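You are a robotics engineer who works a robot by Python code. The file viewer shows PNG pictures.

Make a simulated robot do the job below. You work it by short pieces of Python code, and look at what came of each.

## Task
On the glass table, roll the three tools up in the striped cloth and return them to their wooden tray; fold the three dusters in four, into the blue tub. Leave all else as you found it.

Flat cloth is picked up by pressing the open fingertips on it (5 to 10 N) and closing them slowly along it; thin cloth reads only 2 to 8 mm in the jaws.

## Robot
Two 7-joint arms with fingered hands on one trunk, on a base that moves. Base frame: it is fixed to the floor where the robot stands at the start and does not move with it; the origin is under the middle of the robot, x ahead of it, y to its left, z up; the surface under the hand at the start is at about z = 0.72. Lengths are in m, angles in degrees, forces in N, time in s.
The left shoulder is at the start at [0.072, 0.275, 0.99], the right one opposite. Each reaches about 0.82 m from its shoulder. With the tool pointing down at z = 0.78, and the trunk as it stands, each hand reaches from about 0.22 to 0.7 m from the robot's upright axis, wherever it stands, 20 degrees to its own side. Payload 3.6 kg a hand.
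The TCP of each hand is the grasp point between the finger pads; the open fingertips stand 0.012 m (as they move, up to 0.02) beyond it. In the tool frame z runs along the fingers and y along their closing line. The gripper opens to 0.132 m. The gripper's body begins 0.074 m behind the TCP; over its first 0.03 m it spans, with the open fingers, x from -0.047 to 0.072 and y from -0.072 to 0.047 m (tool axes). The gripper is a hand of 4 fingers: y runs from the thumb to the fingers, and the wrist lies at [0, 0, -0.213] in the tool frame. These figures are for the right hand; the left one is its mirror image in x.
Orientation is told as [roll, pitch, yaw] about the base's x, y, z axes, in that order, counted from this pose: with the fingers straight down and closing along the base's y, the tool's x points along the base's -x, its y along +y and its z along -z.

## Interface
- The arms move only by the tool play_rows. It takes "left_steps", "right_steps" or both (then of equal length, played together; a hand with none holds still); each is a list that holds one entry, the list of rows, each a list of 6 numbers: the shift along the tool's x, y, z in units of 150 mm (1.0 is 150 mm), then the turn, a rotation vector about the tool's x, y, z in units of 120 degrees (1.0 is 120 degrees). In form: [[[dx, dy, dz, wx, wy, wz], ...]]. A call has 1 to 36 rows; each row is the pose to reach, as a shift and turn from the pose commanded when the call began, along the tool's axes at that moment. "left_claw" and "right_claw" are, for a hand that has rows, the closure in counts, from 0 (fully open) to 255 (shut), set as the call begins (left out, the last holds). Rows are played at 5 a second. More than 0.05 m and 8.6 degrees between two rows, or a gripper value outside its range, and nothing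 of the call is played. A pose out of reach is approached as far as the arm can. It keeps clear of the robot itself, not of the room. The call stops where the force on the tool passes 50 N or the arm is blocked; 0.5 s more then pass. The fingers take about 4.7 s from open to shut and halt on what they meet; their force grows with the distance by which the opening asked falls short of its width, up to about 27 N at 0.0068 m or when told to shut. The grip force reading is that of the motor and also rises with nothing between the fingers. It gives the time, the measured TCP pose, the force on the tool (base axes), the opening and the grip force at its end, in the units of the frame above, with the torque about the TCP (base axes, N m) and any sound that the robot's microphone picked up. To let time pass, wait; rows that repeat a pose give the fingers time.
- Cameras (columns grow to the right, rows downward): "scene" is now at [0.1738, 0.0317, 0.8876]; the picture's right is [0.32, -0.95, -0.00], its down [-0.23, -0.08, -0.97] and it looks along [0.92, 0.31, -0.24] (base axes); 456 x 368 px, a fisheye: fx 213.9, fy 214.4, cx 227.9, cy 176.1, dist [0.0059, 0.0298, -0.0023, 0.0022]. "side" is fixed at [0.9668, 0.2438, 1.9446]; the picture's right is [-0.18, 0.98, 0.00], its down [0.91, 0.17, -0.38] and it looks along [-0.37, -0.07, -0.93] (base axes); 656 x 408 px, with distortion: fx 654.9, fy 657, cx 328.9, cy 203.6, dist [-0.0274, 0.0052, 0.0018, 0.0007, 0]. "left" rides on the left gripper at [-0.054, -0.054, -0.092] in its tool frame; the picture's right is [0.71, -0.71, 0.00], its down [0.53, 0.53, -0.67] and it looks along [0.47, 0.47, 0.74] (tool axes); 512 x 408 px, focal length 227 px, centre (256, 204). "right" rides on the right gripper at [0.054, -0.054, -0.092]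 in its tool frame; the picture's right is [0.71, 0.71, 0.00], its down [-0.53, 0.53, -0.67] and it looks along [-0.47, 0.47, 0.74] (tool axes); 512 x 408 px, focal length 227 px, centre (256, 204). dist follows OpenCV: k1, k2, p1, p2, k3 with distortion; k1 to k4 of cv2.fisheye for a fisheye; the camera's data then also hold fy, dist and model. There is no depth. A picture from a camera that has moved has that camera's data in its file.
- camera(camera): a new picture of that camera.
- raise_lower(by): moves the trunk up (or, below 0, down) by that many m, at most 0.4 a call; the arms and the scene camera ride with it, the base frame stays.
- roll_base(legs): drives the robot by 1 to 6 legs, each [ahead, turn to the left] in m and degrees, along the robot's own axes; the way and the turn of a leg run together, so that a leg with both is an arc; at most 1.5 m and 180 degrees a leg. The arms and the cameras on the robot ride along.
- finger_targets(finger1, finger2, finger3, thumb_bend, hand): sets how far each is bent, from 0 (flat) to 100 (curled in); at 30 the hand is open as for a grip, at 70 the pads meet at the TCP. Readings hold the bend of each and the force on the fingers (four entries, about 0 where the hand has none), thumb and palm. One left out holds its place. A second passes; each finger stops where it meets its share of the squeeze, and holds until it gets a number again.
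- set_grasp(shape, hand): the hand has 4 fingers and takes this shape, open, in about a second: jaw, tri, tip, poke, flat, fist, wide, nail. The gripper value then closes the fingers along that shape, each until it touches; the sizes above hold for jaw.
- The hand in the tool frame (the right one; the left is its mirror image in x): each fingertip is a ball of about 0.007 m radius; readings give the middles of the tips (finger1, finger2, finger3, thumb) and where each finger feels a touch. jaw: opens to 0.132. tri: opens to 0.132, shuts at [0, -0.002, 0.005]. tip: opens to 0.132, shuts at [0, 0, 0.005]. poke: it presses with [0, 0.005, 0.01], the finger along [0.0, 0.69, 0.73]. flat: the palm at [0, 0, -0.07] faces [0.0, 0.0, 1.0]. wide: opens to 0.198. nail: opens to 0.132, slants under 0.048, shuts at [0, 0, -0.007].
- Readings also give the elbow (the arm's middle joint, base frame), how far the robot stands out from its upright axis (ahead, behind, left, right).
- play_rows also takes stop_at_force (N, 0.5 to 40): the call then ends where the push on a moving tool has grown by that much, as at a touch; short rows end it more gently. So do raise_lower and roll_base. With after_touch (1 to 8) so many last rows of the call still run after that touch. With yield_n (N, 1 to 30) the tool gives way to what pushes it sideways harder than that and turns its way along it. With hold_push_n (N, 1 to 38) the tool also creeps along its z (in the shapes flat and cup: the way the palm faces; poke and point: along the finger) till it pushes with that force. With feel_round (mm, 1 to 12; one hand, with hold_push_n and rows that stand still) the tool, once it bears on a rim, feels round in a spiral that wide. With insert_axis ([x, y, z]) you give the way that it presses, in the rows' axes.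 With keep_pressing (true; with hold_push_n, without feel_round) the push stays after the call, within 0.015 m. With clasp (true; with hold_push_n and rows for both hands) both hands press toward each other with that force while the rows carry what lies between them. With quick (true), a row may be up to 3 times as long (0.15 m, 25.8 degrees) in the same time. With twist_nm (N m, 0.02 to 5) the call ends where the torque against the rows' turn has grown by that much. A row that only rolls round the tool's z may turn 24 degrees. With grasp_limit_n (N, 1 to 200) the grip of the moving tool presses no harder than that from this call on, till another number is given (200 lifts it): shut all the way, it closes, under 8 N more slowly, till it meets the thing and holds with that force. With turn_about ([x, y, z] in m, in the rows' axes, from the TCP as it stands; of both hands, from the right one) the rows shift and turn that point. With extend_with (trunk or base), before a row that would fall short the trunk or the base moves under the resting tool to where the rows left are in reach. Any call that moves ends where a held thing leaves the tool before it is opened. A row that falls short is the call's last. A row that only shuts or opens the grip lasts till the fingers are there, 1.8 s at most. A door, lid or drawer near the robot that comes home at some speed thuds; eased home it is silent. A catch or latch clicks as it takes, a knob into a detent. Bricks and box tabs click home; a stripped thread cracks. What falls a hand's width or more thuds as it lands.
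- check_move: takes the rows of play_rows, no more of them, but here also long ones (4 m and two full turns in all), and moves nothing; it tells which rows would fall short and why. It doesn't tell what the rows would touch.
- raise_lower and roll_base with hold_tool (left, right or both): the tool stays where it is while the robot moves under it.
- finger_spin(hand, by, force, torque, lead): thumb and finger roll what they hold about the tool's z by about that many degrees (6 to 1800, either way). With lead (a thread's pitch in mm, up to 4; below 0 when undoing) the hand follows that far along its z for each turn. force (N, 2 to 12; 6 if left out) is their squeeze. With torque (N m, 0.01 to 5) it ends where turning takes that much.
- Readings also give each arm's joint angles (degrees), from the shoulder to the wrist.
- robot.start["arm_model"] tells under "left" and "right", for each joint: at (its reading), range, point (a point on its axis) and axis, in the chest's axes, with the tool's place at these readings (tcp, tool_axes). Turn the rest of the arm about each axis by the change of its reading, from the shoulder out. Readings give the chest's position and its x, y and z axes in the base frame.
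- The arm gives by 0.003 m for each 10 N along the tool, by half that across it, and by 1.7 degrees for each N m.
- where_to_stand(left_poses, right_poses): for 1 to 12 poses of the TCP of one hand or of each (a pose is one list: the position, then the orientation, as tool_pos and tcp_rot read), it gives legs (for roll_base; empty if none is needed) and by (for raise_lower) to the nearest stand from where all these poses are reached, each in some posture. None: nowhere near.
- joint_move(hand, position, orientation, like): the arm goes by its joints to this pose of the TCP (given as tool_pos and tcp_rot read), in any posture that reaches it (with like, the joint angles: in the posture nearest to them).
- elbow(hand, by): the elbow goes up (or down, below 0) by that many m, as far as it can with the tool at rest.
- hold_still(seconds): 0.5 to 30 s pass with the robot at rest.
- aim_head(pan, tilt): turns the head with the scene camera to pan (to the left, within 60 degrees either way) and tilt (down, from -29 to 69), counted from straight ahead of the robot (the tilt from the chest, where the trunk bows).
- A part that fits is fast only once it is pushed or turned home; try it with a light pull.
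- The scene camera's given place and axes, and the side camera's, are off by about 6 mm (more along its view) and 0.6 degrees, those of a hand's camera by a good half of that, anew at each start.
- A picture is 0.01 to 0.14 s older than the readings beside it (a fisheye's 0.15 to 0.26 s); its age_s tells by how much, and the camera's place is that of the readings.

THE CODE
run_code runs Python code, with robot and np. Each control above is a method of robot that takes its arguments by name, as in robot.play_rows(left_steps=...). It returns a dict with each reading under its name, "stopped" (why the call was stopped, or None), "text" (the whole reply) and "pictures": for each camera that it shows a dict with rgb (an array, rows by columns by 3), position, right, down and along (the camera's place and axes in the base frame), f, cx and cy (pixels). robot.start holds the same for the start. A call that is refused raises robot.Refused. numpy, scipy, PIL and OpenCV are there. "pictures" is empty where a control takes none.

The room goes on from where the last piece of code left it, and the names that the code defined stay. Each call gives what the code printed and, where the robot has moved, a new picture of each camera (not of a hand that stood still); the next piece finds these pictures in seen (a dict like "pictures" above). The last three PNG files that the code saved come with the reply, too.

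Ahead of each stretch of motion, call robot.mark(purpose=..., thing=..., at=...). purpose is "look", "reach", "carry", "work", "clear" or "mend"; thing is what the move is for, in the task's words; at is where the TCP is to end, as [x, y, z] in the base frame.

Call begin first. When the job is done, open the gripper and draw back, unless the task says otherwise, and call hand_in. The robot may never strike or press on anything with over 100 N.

Request:
begin()

```text
The code runs in /workdir/runs/start0.
t: 0.0
left_tool_pos: [0.3771, 0.3833, 0.9323]
left_tcp_rot: [0.0, -0.2, 0.5]
left_force: [0.0, 0.0, 0.0]
left_wrist_torque: [0.0, 0.0, 0.0]
left_gripper_width: 0.132
left_finger_force: 0.0
left_shape: jaw
left_bend: [30.0, 30.0, 30.0, 30.0]
left_finger forces: [0.1, 0.0, 0.0, 0.1, 0.1, 0.2]
left_fingertips: [[-0.0726, -0.0006, 0.005], [-0.0005, 0.0732, 0.0046], [0.0726, 0.0, 0.0048], [-0.0003, -0.0732, 0.0059]]
left_joint angles: [103.6, 99.6, -72.9, 118.3, 114.9, -98.1, 134.2]
left_elbow: [0.1518, 0.56, 1.0931]
right_tool_pos: [0.415, -0.0571, 0.9173]
right_tcp_rot: [-0.4, 0.4, 0.0]
right_force: [0.0, 0.0, 0.0]
right_wrist_torque: [0.0, 0.0, 0.0]
right_gripper_width: 0.132
right_finger_force: 0.0
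right_shape: jaw
right_bend: [30.0, 30.0, 30.0, 30.0]
right_finger forces: [0.1, 0.1, 0.0, 0.1, 0.0, 0.1]
right_fingertips: [[0.0721, 0.0001, 0.0051], [0.0006, 0.0722, 0.0045], [-0.0726, 0.0002, 0.0046], [-0.0007, -0.0731, 0.0058]]
right_joint angles: [109.4, 40.4, -67.2, 99.9, 108.5, -98.0, -4.7]
right_elbow: [0.364, -0.336, 1.085]
trunk travel left (down, up): [-0.248, 0.428]
robot x, y, heading: [-0.0, 0.0008, -0.2]
stands out: [0.5, 0.25, 0.63, 0.39]
chest position: [0.0302, 0.0001, 0.9704]
chest axes: [[0.9901, -0.0001, -0.1403], [0.0001, 1.0, 0.0], [0.1403, 0.0, 0.9901]]
head pan, tilt: [18.6, 14.0]
at 0 s; pictures: scene, right, left, side
```

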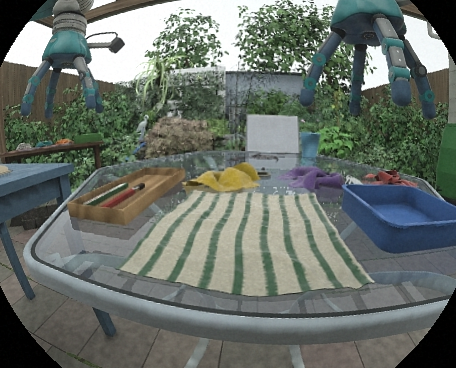

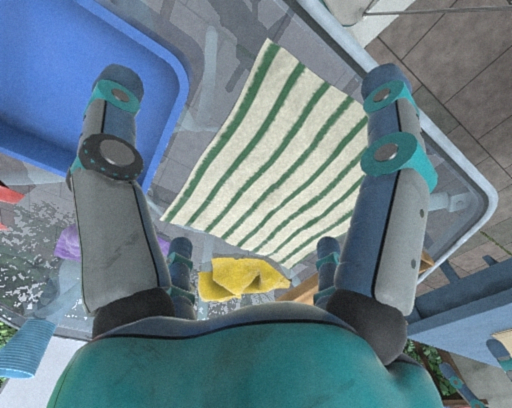

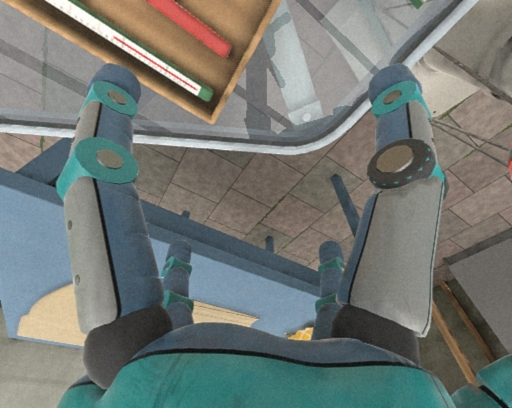

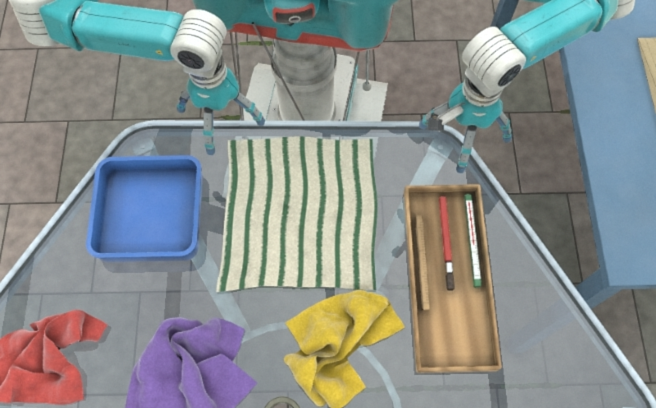

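```python
import cv2, os, json
from PIL import Image
print(robot.start.keys())
for k,v in robot.start['pictures'].items():
    print(k, {kk:(vv if kk!='rgb' else vv.shape) for kk,vv in v.items()})
print(robot.start['arm_model'])
def save(p,name,s=2,crop=None):
    im=p['rgb'] if isinstance(p,dict) else p
    if crop: im=im[crop[1]:crop[3],crop[0]:crop[2]]
    im=cv2.resize(im,None,fx=s,fy=s,interpolation=cv2.INTER_CUBIC)
    Image.fromarray(im).save(name)
P=robot.start['pictures']
save(P['side'],'side.png',2.5)
save(P['scene'],'scene.png',3)
save(P['left'],'left.png',2)
print(os.getcwd())
```

```text
dict_keys(['stopped', 'text', 't', 'left_tool_pos', 'left_tcp_rot', 'left_force', 'left_wrist_torque', 'left_gripper_width', 'left_finger_force', 'left_shape', 'left_bend', 'left_finger forces', 'left_fingertips', 'left_joint angles', 'left_elbow', 'right_tool_pos', 'right_tcp_rot', 'right_force', 'right_wrist_torque', 'right_gripper_width', 'right_finger_force', 'right_shape', 'right_bend', 'right_finger forces', 'right_fingertips', 'right_joint angles', 'right_elbow', 'trunk travel left (down, up)', 'robot x, y, heading', 'stands out', 'chest position', 'chest axes', 'head pan, tilt', 'pictures', 'arm_model'])
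scene {'position': array([0.1738, 0.0317, 0.8876]), 'right': array([ 3.194e-01, -9.476e-01, -3.000e-04]), 'down': array([-0.2294, -0.0771, -0.9703]), 'along': array([ 0.9194,  0.31  , -0.242 ]), 'f': 213.9, 'cx': 227.9, 'cy': 176.1, 'fy': 214.4, 'dist': array([ 0.0059,  0.0298, -0.0023,  0.0022]), 'model': 'fisheye', 'age_s': 0.202, 'rgb': (368, 456, 3)}
right {'position': array([ 0.3606, -0.1105,  1.01  ]), 'right': array([-0.7067,  0.7075, -0.0015]), 'down': array([0.5312, 0.532 , 0.6595]), 'along': array([ 0.4674,  0.4652, -0.7518]), 'f': 227.0, 'cx': 256.0, 'cy': 204.0, 'age_s': 0.049, 'rgb': (408, 512, 3)}
left {'position': array([0.4319, 0.3305, 1.0244]), 'right': array([-7.012e-01, -7.130e-01, -3.000e-04]), 'down': array([-0.5319,  0.5227,  0.6662]), 'along': array([-0.4749,  0.4674, -0.7457]), 'f': 227.0, 'cx': 256.0, 'cy': 204.0, 'age_s': 0.035, 'rgb': (408, 512, 3)}
side {'position': array([0.9668, 0.2438, 1.9446]), 'right': array([-0.1813,  0.9834,  0.    ]), 'down': array([ 0.9101,  0.1678, -0.3789]), 'along': array([-0.3726, -0.0687, -0.9254]), 'f': 654.9, 'cx': 328.9, 'cy': 203.6, 'fy': 657.0, 'dist': array([-0.0274,  0.0052,  0.0018,  0.0007,  0.    ]), 'model': 'radial', 'age_s': 0.064, 'rgb': (408, 656, 3)}
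{'left': {'at': [103.62, 99.56, -72.93, 118.29, 114.94, -98.07, 134.2], 'range': [[-66.0, 170.0], [-23.0, 147.0], [-147.0, 147.0], [2.0, 144.0], [-164.0, 164.0], [-115.0, 115.0], [-172.0, 172.0]], 'point': [[0.0189, 0.2145, 0.0014], [0.0384, 0.2752, 0.0252], [0.0505, 0.363, 0.0554], [0.1034, 0.5598, 0.139], [0.1819, 0.5172, 0.1758], [0.3168, 0.3833, 0.2233], [0.3247, 0.3833, 0.1688]], 'axis': [[0.0003, -0.9553, -0.2956], [-0.2364, -0.2873, 0.9282], [-0.1288, -0.9376, -0.323], [0.5087, 0.2171, -0.8331], [-0.6885, 0.6835, -0.2423], [-0.6832, -0.7234, -0.0996], [-0.1442, 0.0, 0.9895]], 'slides': [False, False, False, False, False, False, False], 'tcp': [0.3475, 0.3833, 0.0126], 'tool_axes': [[-0.9895, -0.0094, -0.1442], [-0.0093, 1.0, -0.0014], [0.1442, 0.0, -0.9895]]}, 'right': {'at': [109.35, 40.43, -67.2, 99.86, 108.49, -97.99, -4.73], 'range': [[-66.0, 170.0], [-23.0, 147.0], [-147.0, 147.0], [2.0, 144.0], [-164.0, 164.0], [-115.0, 115.0], [-172.0, 172.0]], 'point': [[0.0189, -0.2146, 0.0014], [0.0378, -0.2747, 0.027], [0.1189, -0.3016, 0.0652], [0.3145, -0.3365, 0.1606], [0.3462, -0.249, 0.1864], [0.3586, -0.0555, 0.2141], [0.366, -0.0559, 0.1596]], 'axis': [[-0.0003, -0.9554, 0.2955], [0.3322, -0.2788, -0.9011], [0.8666, -0.287, 0.4083], [-0.4506, -0.0981, 0.8873], [0.063, 0.988, 0.1412], [0.9874, -0.0823, 0.1349], [0.1348, -0.0076, -0.9909]], 'slides': [False, False, False, False, False, False, False], 'tcp': [0.3873, -0.0571, 0.0031], 'tool_axes': [[-0.9909, -0.0002, -0.1348], [0.0008, 1.0, -0.0075], [0.1348, -0.0076, -0.9909]]}}
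/workdir/runs/start0
at 0 s; pictures: side.png, scene.png, left.png
```

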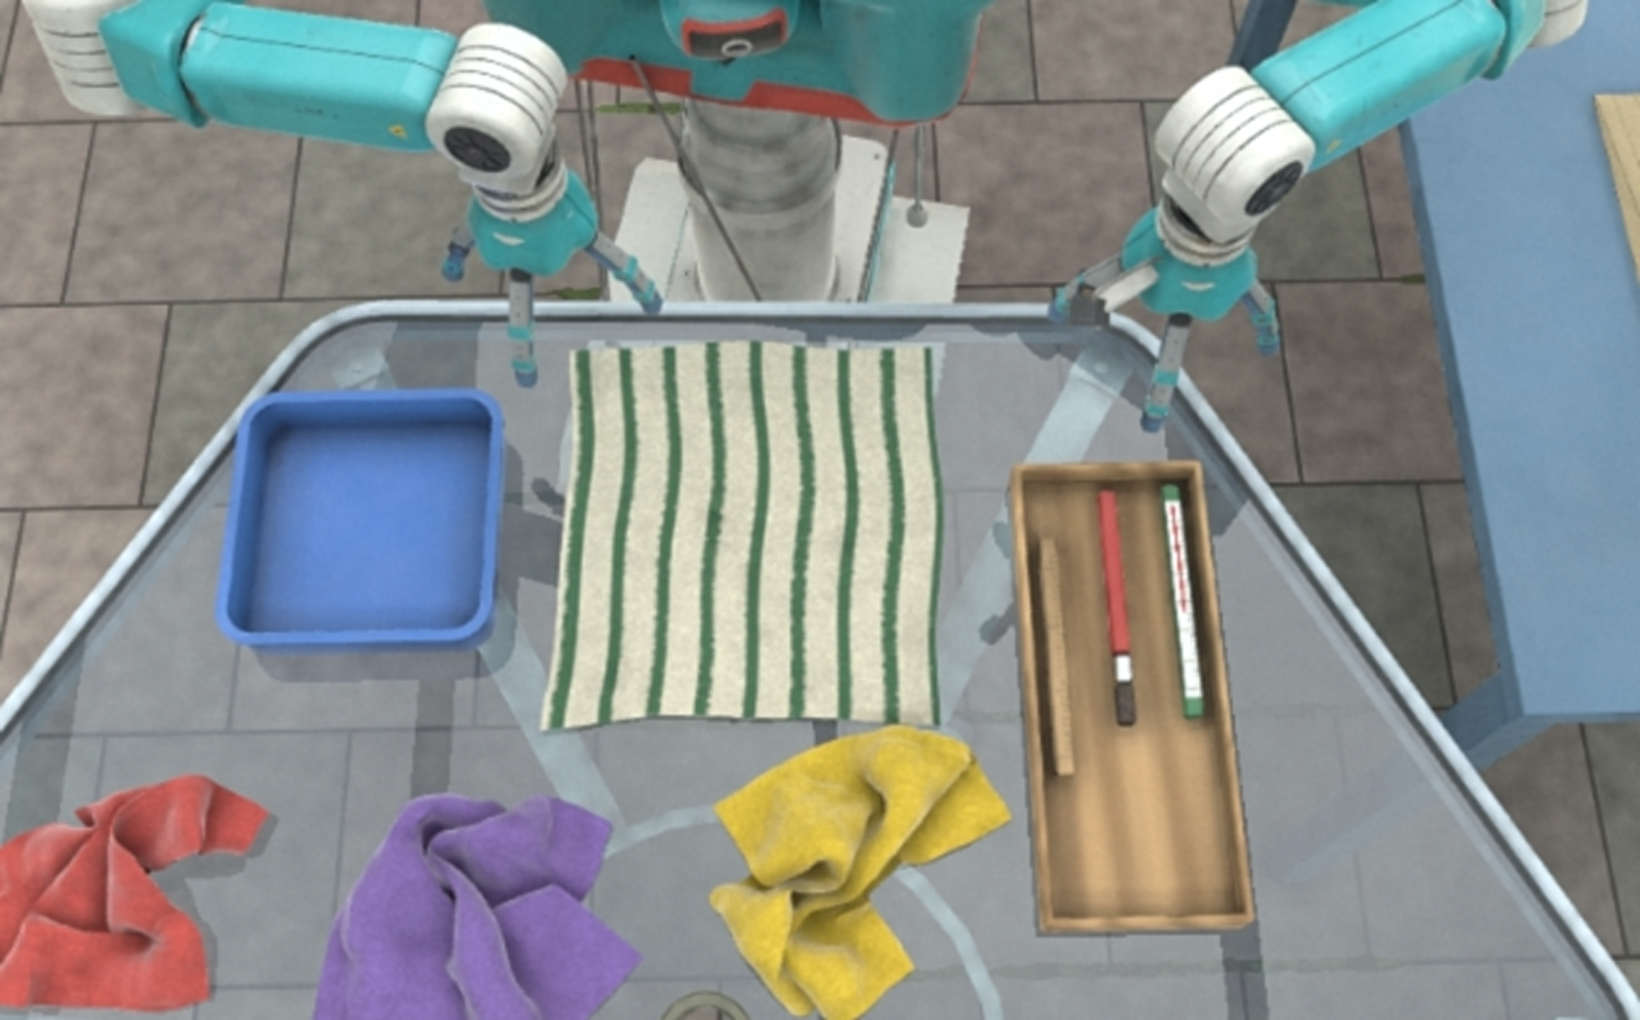

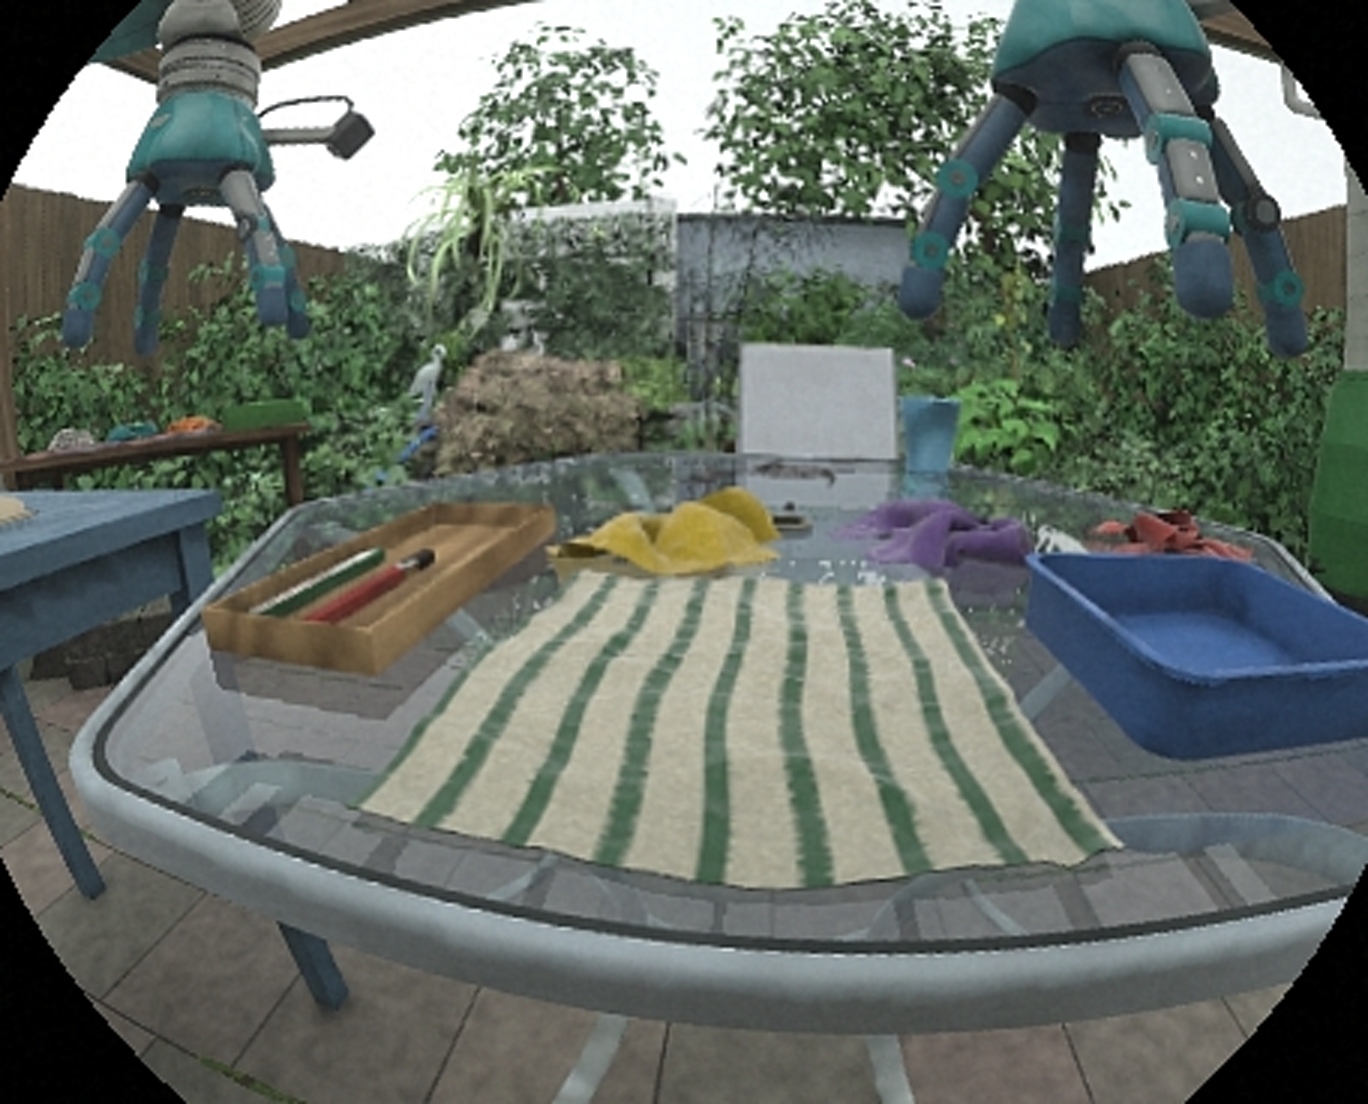

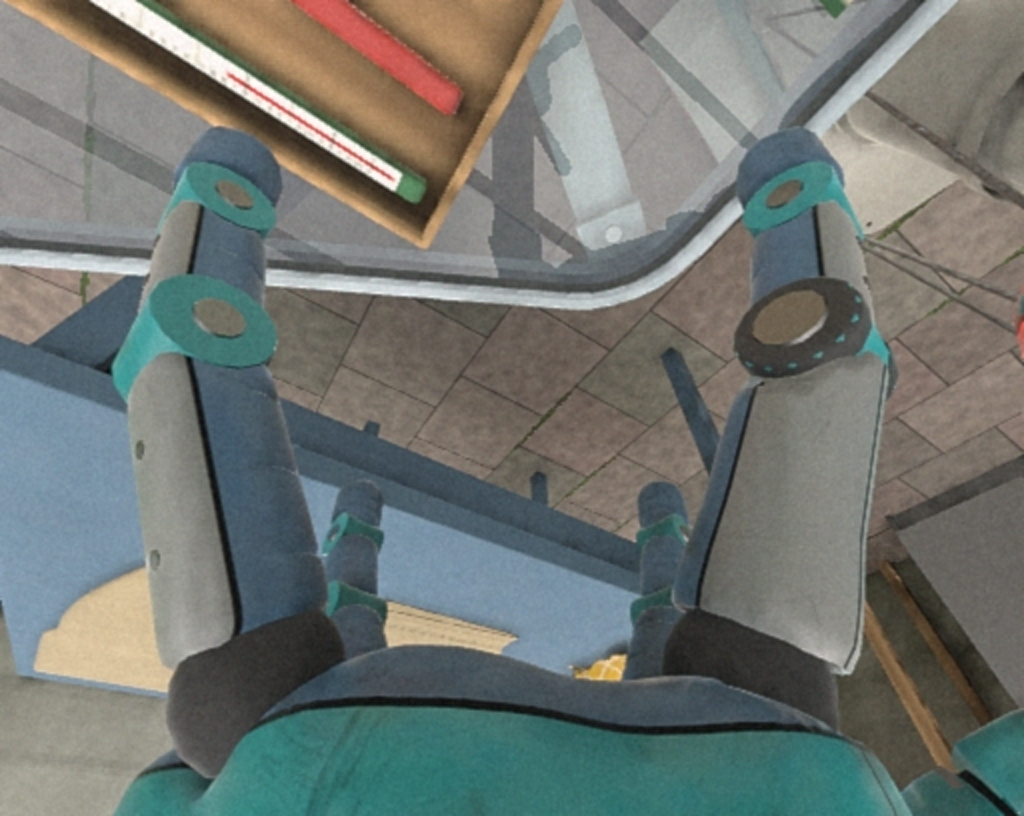

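```python
from scipy.spatial.transform import Rotation as Rot, Slerp
def K_(p): return np.array([[p['f'],0,p['cx']],[0,p.get('fy',p['f']),p['cy']],[0,0,1.]])
def Rc(p): return np.array([p['right'],p['down'],p['along']],float)
def ray(p,uv):
    uv=np.array(uv,float).reshape(-1,1,2)
    if p.get('model')=='fisheye': n=cv2.fisheye.undistortPoints(uv,K_(p),np.array(p['dist'],float))
    elif 'dist' in p: n=cv2.undistortPoints(uv,K_(p),np.array(p['dist'],float))
    else: n=cv2.undistortPoints(uv,K_(p),None)
    n=n.reshape(-1,2); d=np.c_[n,np.ones(len(n))]@Rc(p)
    return d/np.linalg.norm(d,axis=1,keepdims=True)
def hit(p,uv,z):
    d=ray(p,uv); o=np.array(p['position'],float)
    r=o+d*((z-o[2])/d[:,2])[:,None]
    return r[0] if len(r)==1 else r
def proj(p,X):
    X=np.array(X,float).reshape(-1,3); c=(X-np.array(p['position']))@Rc(p).T
    if p.get('model')=='fisheye':
        r=np.hypot(c[:,0],c[:,1])+1e-12; th=np.arctan2(r,c[:,2]); k=p['dist']
        td=th*(1+k[0]*th**2+k[1]*th**4+k[2]*th**6+k[3]*th**8)
        x=c[:,0]/r*td; y=c[:,1]/r*td
    else:
        zz=np.where(c[:,2]>1e-3,c[:,2],np.nan)
        x=c[:,0]/zz; y=c[:,1]/zz
        if 'dist' in p:
            k=p['dist']; r2=x*x+y*y; f=1+k[0]*r2+k[1]*r2**2+k[4]*r2**3
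            x,y=x*f+2*k[2]*x*y+k[3]*(r2+2*x*x), y*f+k[2]*(r2+2*y*y)+2*k[3]*x*y
    return np.c_[p['f']*x+p['cx'],p.get('fy',p['f'])*y+p['cy']]
def tri(obs):
    A=np.zeros((3,3));b=np.zeros(3)
    for p,uv in obs:
        d=ray(p,uv)[0];M=np.eye(3)-np.outer(d,d);A+=M;b+=M@np.array(p['position'])
    X=np.linalg.solve(A,b)
    return X,[np.round(np.linalg.norm(np.cross(X-p['position'],ray(p,uv)[0])),4) for p,uv in obs]
def top(p,z,xr=(0.25,0.95),yr=(-0.5,0.6),res=0.001,name=None,grid=0.05,pts=None):
    # picture: up=+x, left=+y
    xs=np.arange(xr[1],xr[0],-res); ys=np.arange(yr[1],yr[0],-res)
    X,Y=np.meshgrid(xs,ys,indexing='ij')
    uv=proj(p,np.c_[X.ravel(),Y.ravel(),np.full(X.size,z)])
    uv=np.nan_to_num(uv,nan=-10).astype(np.float32).reshape(X.shape+(2,))
    im=cv2.remap(p['rgb'],uv[...,0],uv[...,1],cv2.INTER_CUBIC)
    im=np.ascontiguousarray(im)
    if grid:
        ov=im.copy()
        for x in np.arange(np.ceil(xr[0]/grid)*grid,xr[1],grid):
            r=int(round((xr[1]-x)/res)); cv2.line(ov,(0,r),(im.shape[1],r),(255,255,255),1)
        for y in np.arange(np.ceil(yr[0]/grid)*grid,yr[1],grid):
            c=int(round((yr[1]-y)/res)); cv2.line(ov,(c,0),(c,im.shape[0]),(255,255,255),1)
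        im=cv2.addWeighted(im,0.7,ov,0.3,0)
        for x in np.arange(np.ceil(xr[0]/grid)*grid,xr[1],grid):
            r=int(round((xr[1]-x)/res)); cv2.putText(im,'%.2f'%x,(0,r-2),0,0.4,(255,255,0),1)
        for y in np.arange(np.ceil(yr[0]/grid)*grid,yr[1],grid):
            c=int(round((yr[1]-y)/res)); cv2.putText(im,'%.2f'%y,(c-14,12),0,0.4,(255,255,0),1)
    if pts is not None:
        for q in pts: cv2.circle(im,(int(round((yr[1]-q[1])/res)),int(round((xr[1]-q[0])/res))),4,(255,0,255),1)
    if name: Image.fromarray(im).save(name)
    return im
S=P['side'];C=P['scene']
# cloth corners
for a,b in [((570/2.5,351/2.5),(1123/3,848/3)),((932/2.5,347/2.5),(358/3,806/3)),((541/2.5,729/2.5),(945/3,580/3)),((941/2.5,724/2.5),(580/3,573/3))]:
    print(tri([(S,a),(C,b)]))
R_=P['right']
print(tri([(S,(570/2.5,351/2.5)),(R_,(267,39))]),tri([(S,(541/2.5,729/2.5)),(R_,(161,220))]))
print('tray',tri([(S,(1200/2.5,462/2.5)),(P['left'],(425/2,247/2))]),tri([(S,(1200/2.5,462/2.5)),(C,(203/3,611/3))]),tri([(S,(1013/2.5,466/2.5)),(C,(372/3,632/3))]))
top(S,0.72,name='a.png',res=0.0008);top(C,0.72,name='b.png',xr=(0.25,1.2),yr=(-0.6,0.7))
```

```text
(array([ 0.37355079, -0.07967139,  0.7237165 ]), [np.float64(0.0015), np.float64(0.0015)])
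(array([0.31283878, 0.21810942, 0.72280915]), [np.float64(0.0012), np.float64(0.0012)])
(array([ 0.69289802, -0.02302331,  0.72557447]), [np.float64(0.0021), np.float64(0.0021)])
(array([0.63124683, 0.27636906, 0.72098496]), [np.float64(0.0019), np.float64(0.0019)])
(array([ 0.37123032, -0.08313918,  0.71912002]), [np.float64(0.0009), np.float64(0.0009)]) (array([ 0.69112442, -0.02587394,  0.71935779]), [np.float64(0.0007), np.float64(0.0007)])
tray (array([0.39067282, 0.44548081, 0.75141369]), [np.float64(0.0016), np.float64(0.0016)]) (array([0.3862197 , 0.44698378, 0.74550086]), [np.float64(0.003), np.float64(0.003)]) (array([0.41726973, 0.30083414, 0.7460918 ]), [np.float64(0.0037), np.float64(0.0037)])
at 0 s; pictures: a.png, b.png
```

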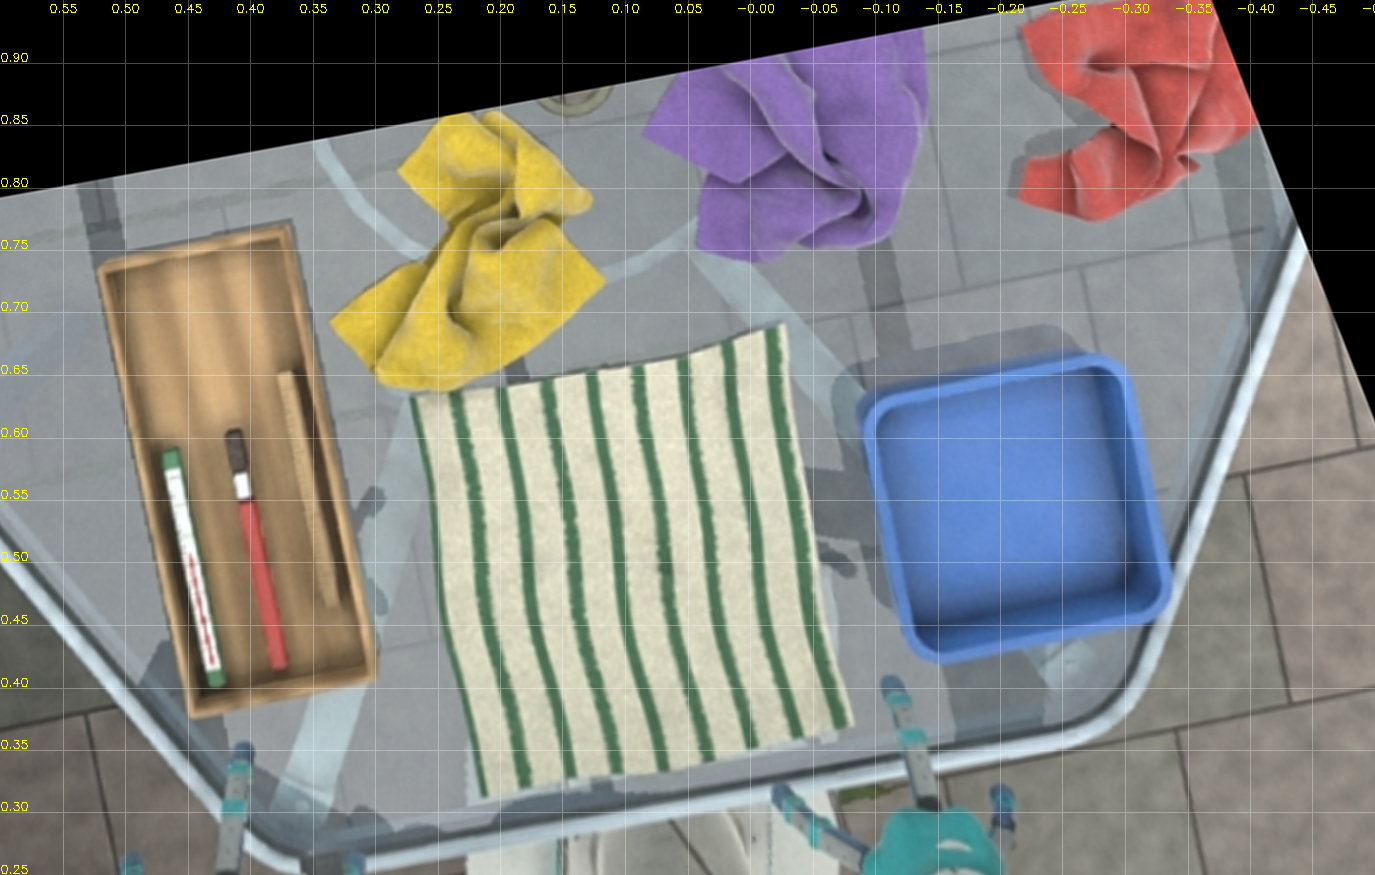

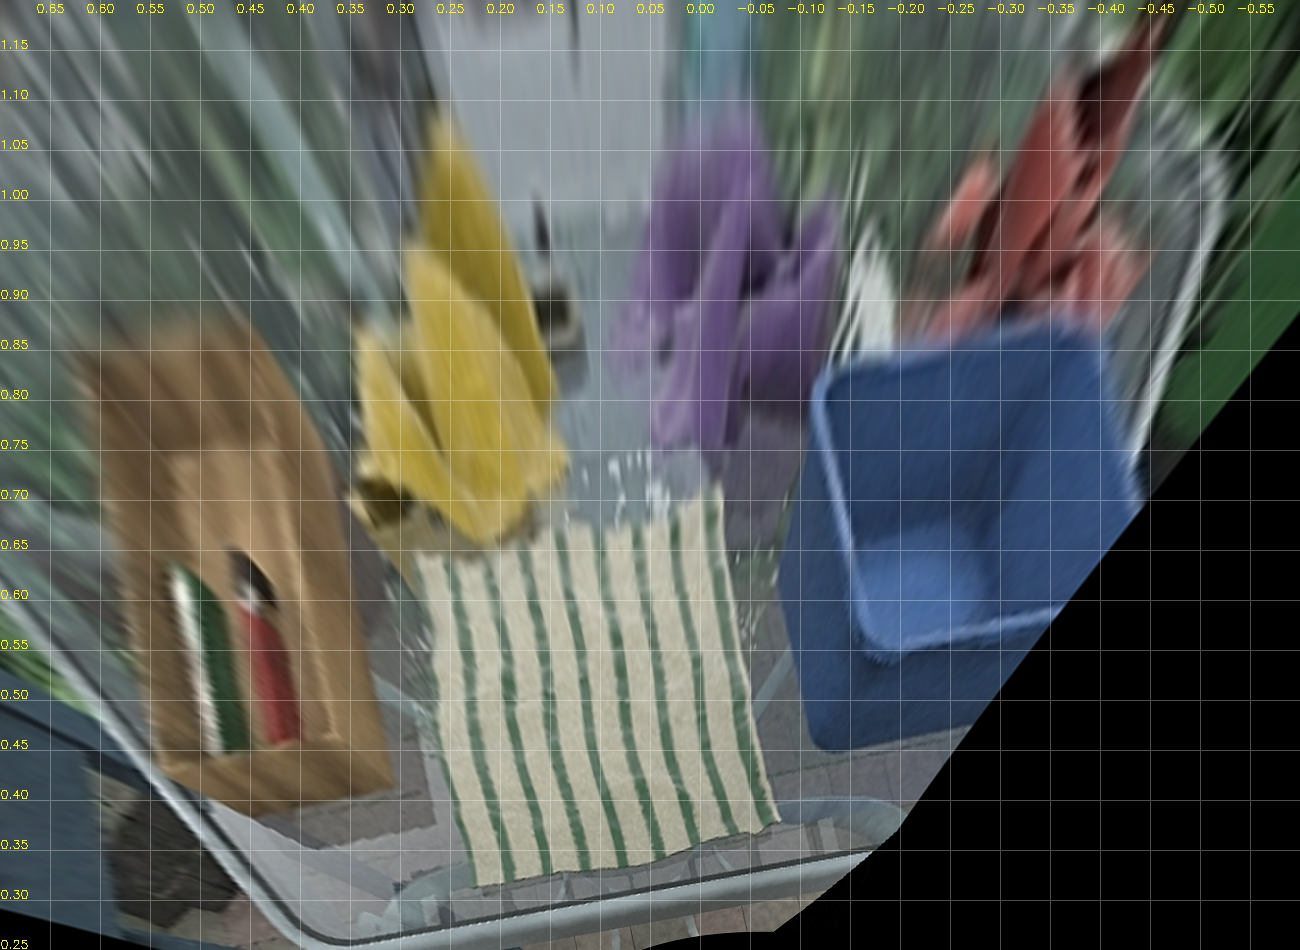

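```python
import time
R0=np.diag([-1.,1,-1])
def RM(rpy): return Rot.from_euler('xyz',rpy,degrees=True).as_matrix()@R0
def RPY(R): return Rot.from_matrix(R@R0.T).as_euler('xyz',degrees=True)
def ax(a,deg): 
    a=np.array(a,float); return Rot.from_rotvec(a/np.linalg.norm(a)*np.radians(deg)).as_matrix()
TH=10.4
U=np.array([np.cos(np.radians(TH)),np.sin(np.radians(TH)),0]);V=np.array([-U[1],U[0],0]);Z=np.array([0,0,1.])
def W(u,v,z): return u*U+v*V+z*Z
def T(p): return np.array([np.dot(p,U),np.dot(p,V),p[2]])
def topT(p,z,ur=(0.25,1.0),vr=(-0.6,0.5),res=0.001,name=None,grid=0.05,pts=None):
    q=dict(p); M=np.array([U,V,Z])
    for k in ['position','right','down','along']: q[k]=M@np.array(p[k],float)
    return top(q,z,ur,vr,res,name,grid,pts)
def avgcam(c,n=4):
    ps=[robot.camera(camera=c)['pictures'][c] for i in range(n)]
    q=dict(ps[-1]); q['rgb']=np.mean([p['rgb'] for p in ps],0).astype(np.uint8); return q
for L,Rr in [([[0.70,0.32,0.725,0,0,0]],[[0.73,0.12,0.725,0,0,0]]),
             ([[0.84,0.08,0.725,0,0,0]],[[0.76,0.0,0.725,0,0,0]]),
             (None,[[0.80,-0.23,0.725,0,0,0]]),(None,[[0.92,-0.23,0.725,0,0,0]]),(None,[[0.92,-0.23,0.725,0,-30,0]])]:
    kw={}
    if L: kw['left_poses']=L
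    if Rr: kw['right_poses']=Rr
    r=robot.where_to_stand(**kw); print(r['text'])
t0=time.time();S=avgcam('side',4);print(time.time()-t0)
topT(S,0.735,ur=(0.42,0.88),vr=(0.17,0.43),res=0.0004,name='a.png',grid=0.02)
topT(P['left'],0.735,ur=(0.42,0.70),vr=(0.17,0.43),res=0.0003,name='b.png',grid=0.02)
topT(S,0.721,name='c.png',res=0.0008)
```

```text
legs: [[0.0, 56.3], [0.2704, 0.0], [0.0, -56.3]]
by: 0.0
legs: None
by: None
legs: [[0.15, 0.0], [0.0, 30.0]]
by: 0.0
legs: [[0.225, 0.0], [0.0, 30.0]]
by: 0.0
legs: [[0.15, 0.0], [0.0, 30.0]]
by: 0.0
1.7243010997772217
at 0 s; pictures: scene, side, a.png, b.png, c.png
```

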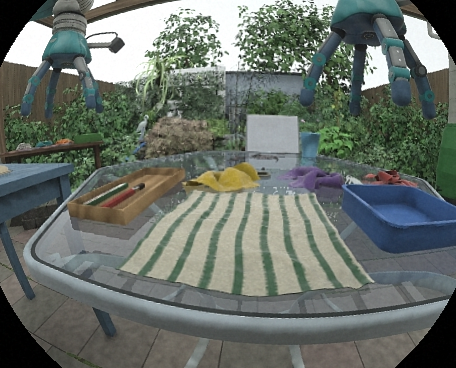

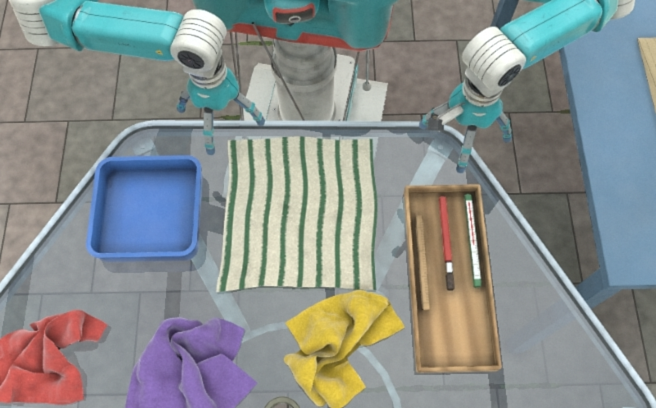

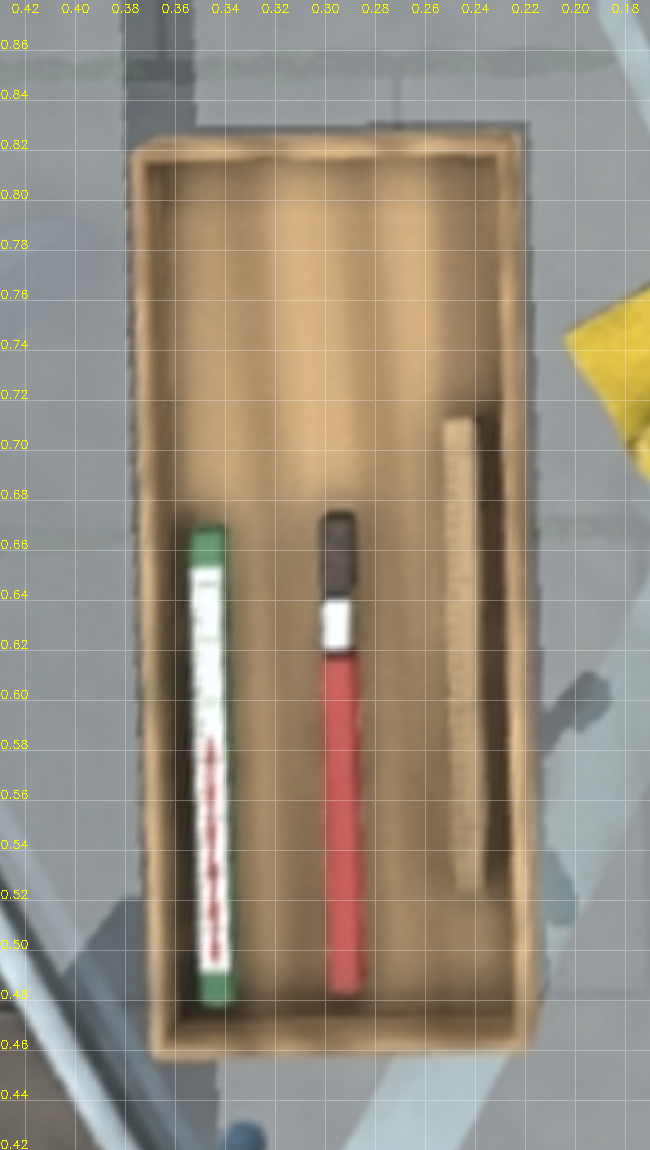

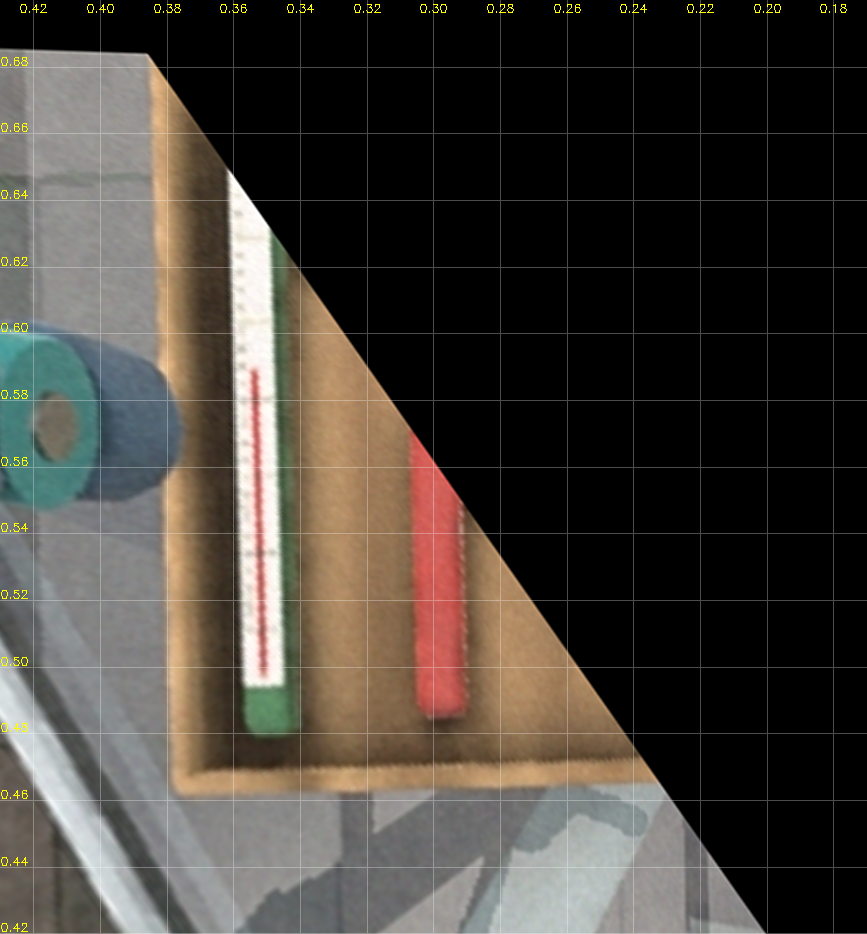

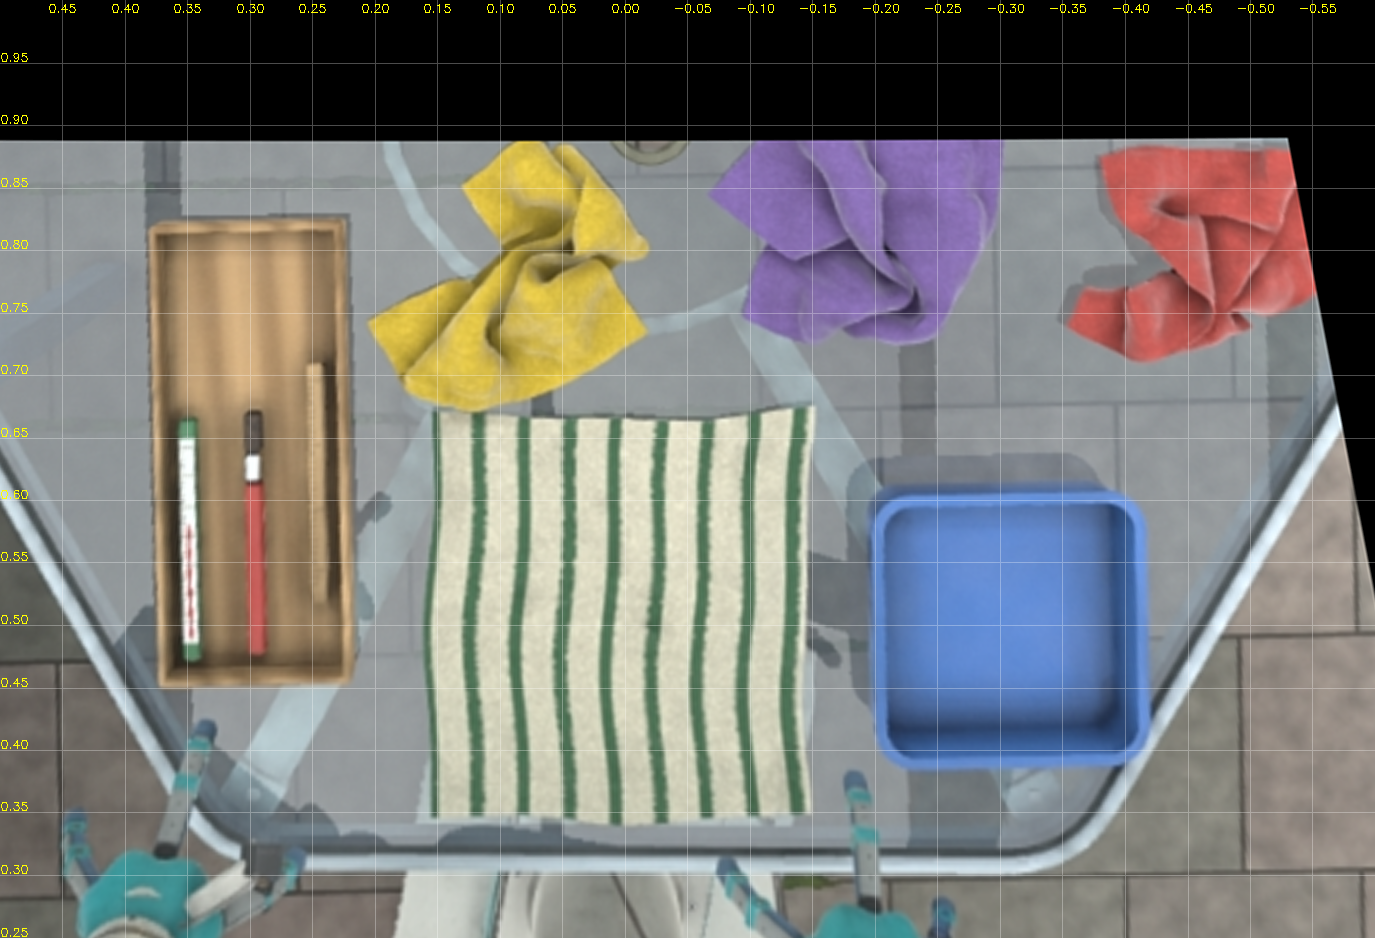

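```python
from scipy.optimize import least_squares
AM=robot.start['arm_model']
last=dict(robot.start)
def fk(h,q,chest=None,full=False):
    m=AM[h]; R=np.eye(3); t=np.zeros(3); pts=[]
    for i in range(7):
        a=np.array(m['axis'][i]);p=np.array(m['point'][i])
        pts.append(R@p+t)
        Ri=ax(a,q[i]-m['at'][i]); t=R@(p-Ri@p)+t; R=R@Ri
    cp,cA=chest if chest is not None else (np.array(last['chest position']),np.array(last['chest axes']).T)
    pos=cA@(R@np.array(m['tcp'])+t)+cp; Rt=cA@R@np.array(m['tool_axes']).T
    if full: return pos,Rt,[cA@x+cp for x in pts]
    return pos,Rt
def ik(h,p,R,q0=None,chest=None,margin=4):
    rg=np.array(AM[h]['range']); q0=np.array(last[h+'_joint angles'] if q0 is None else q0,float)
    lo,hi=rg[:,0]+margin,rg[:,1]-margin
    def f(q):
        a,b=fk(h,q,chest); return np.r_[(a-p)*1000,Rot.from_matrix(b@R.T).as_rotvec()*200,(q-q0)*0.003]
    s=least_squares(f,np.clip(q0,lo+.1,hi-.1),bounds=(lo,hi),max_nfev=60)
    return np.round(s.x),round(float(np.linalg.norm(s.fun[:6])),1)
for h in ['left','right']:
    p,R,pts=fk(h,last[h+'_joint angles'],full=True); print(p,RPY(R),np.round(pts,3))
def rows_of(p0,R0_,poses):
    return [list(map(float,np.r_[R0_.T@(p-p0)/0.15,np.degrees(Rot.from_matrix(R0_.T@R).as_rotvec())/120])) for p,R in poses]
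cmd={h:(np.array(last[h+'_tool_pos']),RM(last[h+'_tcp_rot'])) for h in ['left','right']}
def chk(h,poses):
    r=robot.check_move(**{h+'_steps':[rows_of(*cmd[h],poses)]}); return r['text']
Ryaw=lambda d: ax(Z,d)@R0
print(chk('left',[(W(0.58,0.3,0.85),Ryaw(TH)),(W(0.58,0.3,0.735),Ryaw(TH))]))
print(chk('left',[(W(0.74,0.19,0.85),Ryaw(TH)),(W(0.74,0.19,0.725),Ryaw(TH))]))
print(chk('left',[(W(0.64,0.08,0.85),Ryaw(TH)),(W(0.64,0.08,0.725),Ryaw(TH))]))
print(chk('right',[(W(0.64,-0.08,0.85),Ryaw(TH)),(W(0.64,-0.08,0.725),Ryaw(TH))]))
print(chk('right',[(W(0.74,-0.38,0.85),Ryaw(TH)),(W(0.74,-0.38,0.725),Ryaw(TH))]))
print(chk('right',[(W(0.64,-0.38,0.85),Ryaw(TH)),(W(0.86,-0.39,0.725),ax(V,-30)@Ryaw(TH))]))
```

```text
[0.37600792 0.38370344 0.93418697] [ 0.04068262 -0.25046717  0.56459514] [[0.049 0.215 0.969]
 [0.072 0.275 0.99 ]
 [0.088 0.363 1.018]
 [0.152 0.56  1.093]
 [0.235 0.517 1.119]
 [0.375 0.384 1.147]
 [0.375 0.384 1.092]]
[ 0.41376676 -0.05682175  0.9193089 ] [-0.46027206  0.28562808  0.05795398] [[ 0.049 -0.215  0.969]
 [ 0.071 -0.275  0.992]
 [ 0.157 -0.301  1.018]
 [ 0.364 -0.336  1.086]
 [ 0.399 -0.249  1.107]
 [ 0.415 -0.055  1.132]
 [ 0.415 -0.056  1.077]]
every row is in reach
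left fingertips at the last pose, as now bent (base frame): [[0.587, 0.413, 0.731], [0.502, 0.472, 0.731], [0.444, 0.387, 0.731], [0.529, 0.328, 0.731]]
left hand would fall short: row 1, 2 (row 1: the arm is stretched; short by 0.027 m and 1.0 degrees; the last pose is in reach with the trunk moved by -0.1 m; with extend_with the robot looks for a place from which the rows are in reach)
left fingertips at the last pose, as now bent (base frame): [[0.764, 0.334, 0.721], [0.679, 0.392, 0.721], [0.621, 0.307, 0.721], [0.706, 0.249, 0.721]]
every row is in reach
left fingertips at the last pose, as now bent (base frame): [[0.686, 0.208, 0.721], [0.601, 0.266, 0.721], [0.542, 0.181, 0.721], [0.627, 0.123, 0.721]]
right hand would fall short: row 1, 2 (row 1: the arm is stretched; short by 0.063 m and 3.0 degrees; no clear posture reaches the last pose from here; it does with the base 0.1 m ahead and 0.0 to the left and the trunk moved by -0.15; it does with the tool turned by [5.0, -30.0, 0.0] degrees about the base axes; with extend_with the robot looks for a place from which the rows are in reach)
right fingertips at the last pose, as now bent (base frame): [[0.572, 0.024, 0.721], [0.63, 0.108, 0.722], [0.714, 0.05, 0.722], [0.656, -0.035, 0.722]]
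right hand would fall short: row 1, 2 (row 1: the arm is stretched; short by 0.154 m and 3.0 degrees; no clear posture reaches the last pose from here; it does with the base 0.2 m ahead and 0.0 to the left; with extend_with the robot looks for a place from which the rows are in reach)
right fingertips at the last pose, as now bent (base frame): [[0.725, -0.253, 0.722], [0.783, -0.169, 0.722], [0.867, -0.227, 0.722], [0.809, -0.312, 0.722]]
right hand would fall short: row 1, 2 (row 1: the arm is stretched; short by 0.036 m and 1.0 degrees; no clear posture reaches the last pose from here; it does with the base 0.2 m ahead and 0.0 to the left; with extend_with the robot looks for a place from which the rows are in reach)
right fingertips at the last pose, as now bent (base frame): [[0.857, -0.239, 0.687], [0.905, -0.157, 0.723], [0.979, -0.217, 0.759], [0.931, -0.3, 0.723]]
at 0 s; pictures: scene, side
```

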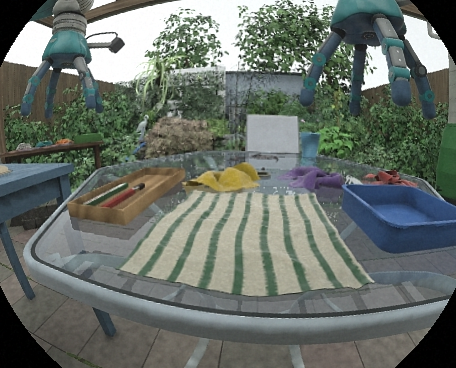

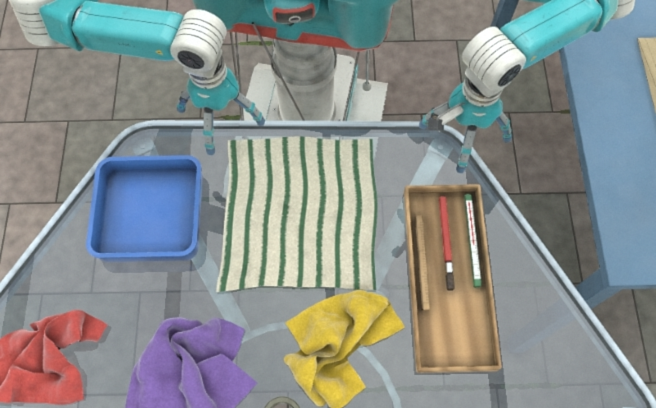

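```python
C=avgcam('scene',4);Rp=avgcam('right',3);Lp=avgcam('left',3)
def enh(im,lo=2,hi=98):
    a,b=np.percentile(im,[lo,hi]); return np.clip((im.astype(float)-a)/(b-a)*255,0,255).astype(np.uint8)
save(enh(S['rgb'][0:408,130:480]),'a.png',3)
save(enh(C['rgb'][200:368]),'b.png',3)
save(Rp,'c.png',2.5)
for uv in [(224,185),(387,83),(258,64),(243,120)]:
    print(uv,[np.round(hit(S,uv,z),3) for z in (0.05,0.15,0.25)])
for uv in [(204,340),(192,366),(294,347),(298,366)]:
    print(uv,[np.round(T(hit(C,uv,z)),3) for z in (0.0,0.2,0.4)])
```

```text
(224, 185) [array([ 0.202, -0.235,  0.05 ]), array([ 0.242, -0.21 ,  0.15 ]), array([ 0.282, -0.184,  0.25 ])]
(387, 83) [array([-0.264,  0.217,  0.05 ]), array([-0.199,  0.218,  0.15 ]), array([-0.135,  0.22 ,  0.25 ])]
(258, 64) [array([-0.26, -0.23,  0.05]), array([-0.195, -0.205,  0.15 ]), array([-0.13, -0.18,  0.25])]
(243, 120) [array([-0.037, -0.23 ,  0.05 ]), array([ 0.016, -0.205,  0.15 ]), array([ 0.069, -0.18 ,  0.25 ])]
(204, 340) [array([0.724, 0.186, 0.   ]), array([0.6  , 0.144, 0.2  ]), array([0.477, 0.102, 0.4  ])]
(192, 366) [array([0.584, 0.204, 0.   ]), array([0.492, 0.158, 0.2  ]), array([0.4  , 0.112, 0.4  ])]
(294, 347) [array([ 0.723, -0.21 , -0.   ]), array([ 0.6  , -0.163,  0.2  ]), array([ 0.477, -0.115,  0.4  ])]
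(298, 366) [array([ 0.627, -0.219,  0.   ]), array([ 0.526, -0.17 ,  0.2  ]), array([ 0.424, -0.121,  0.4  ])]
at 0 s; pictures: a.png, b.png, c.png
```

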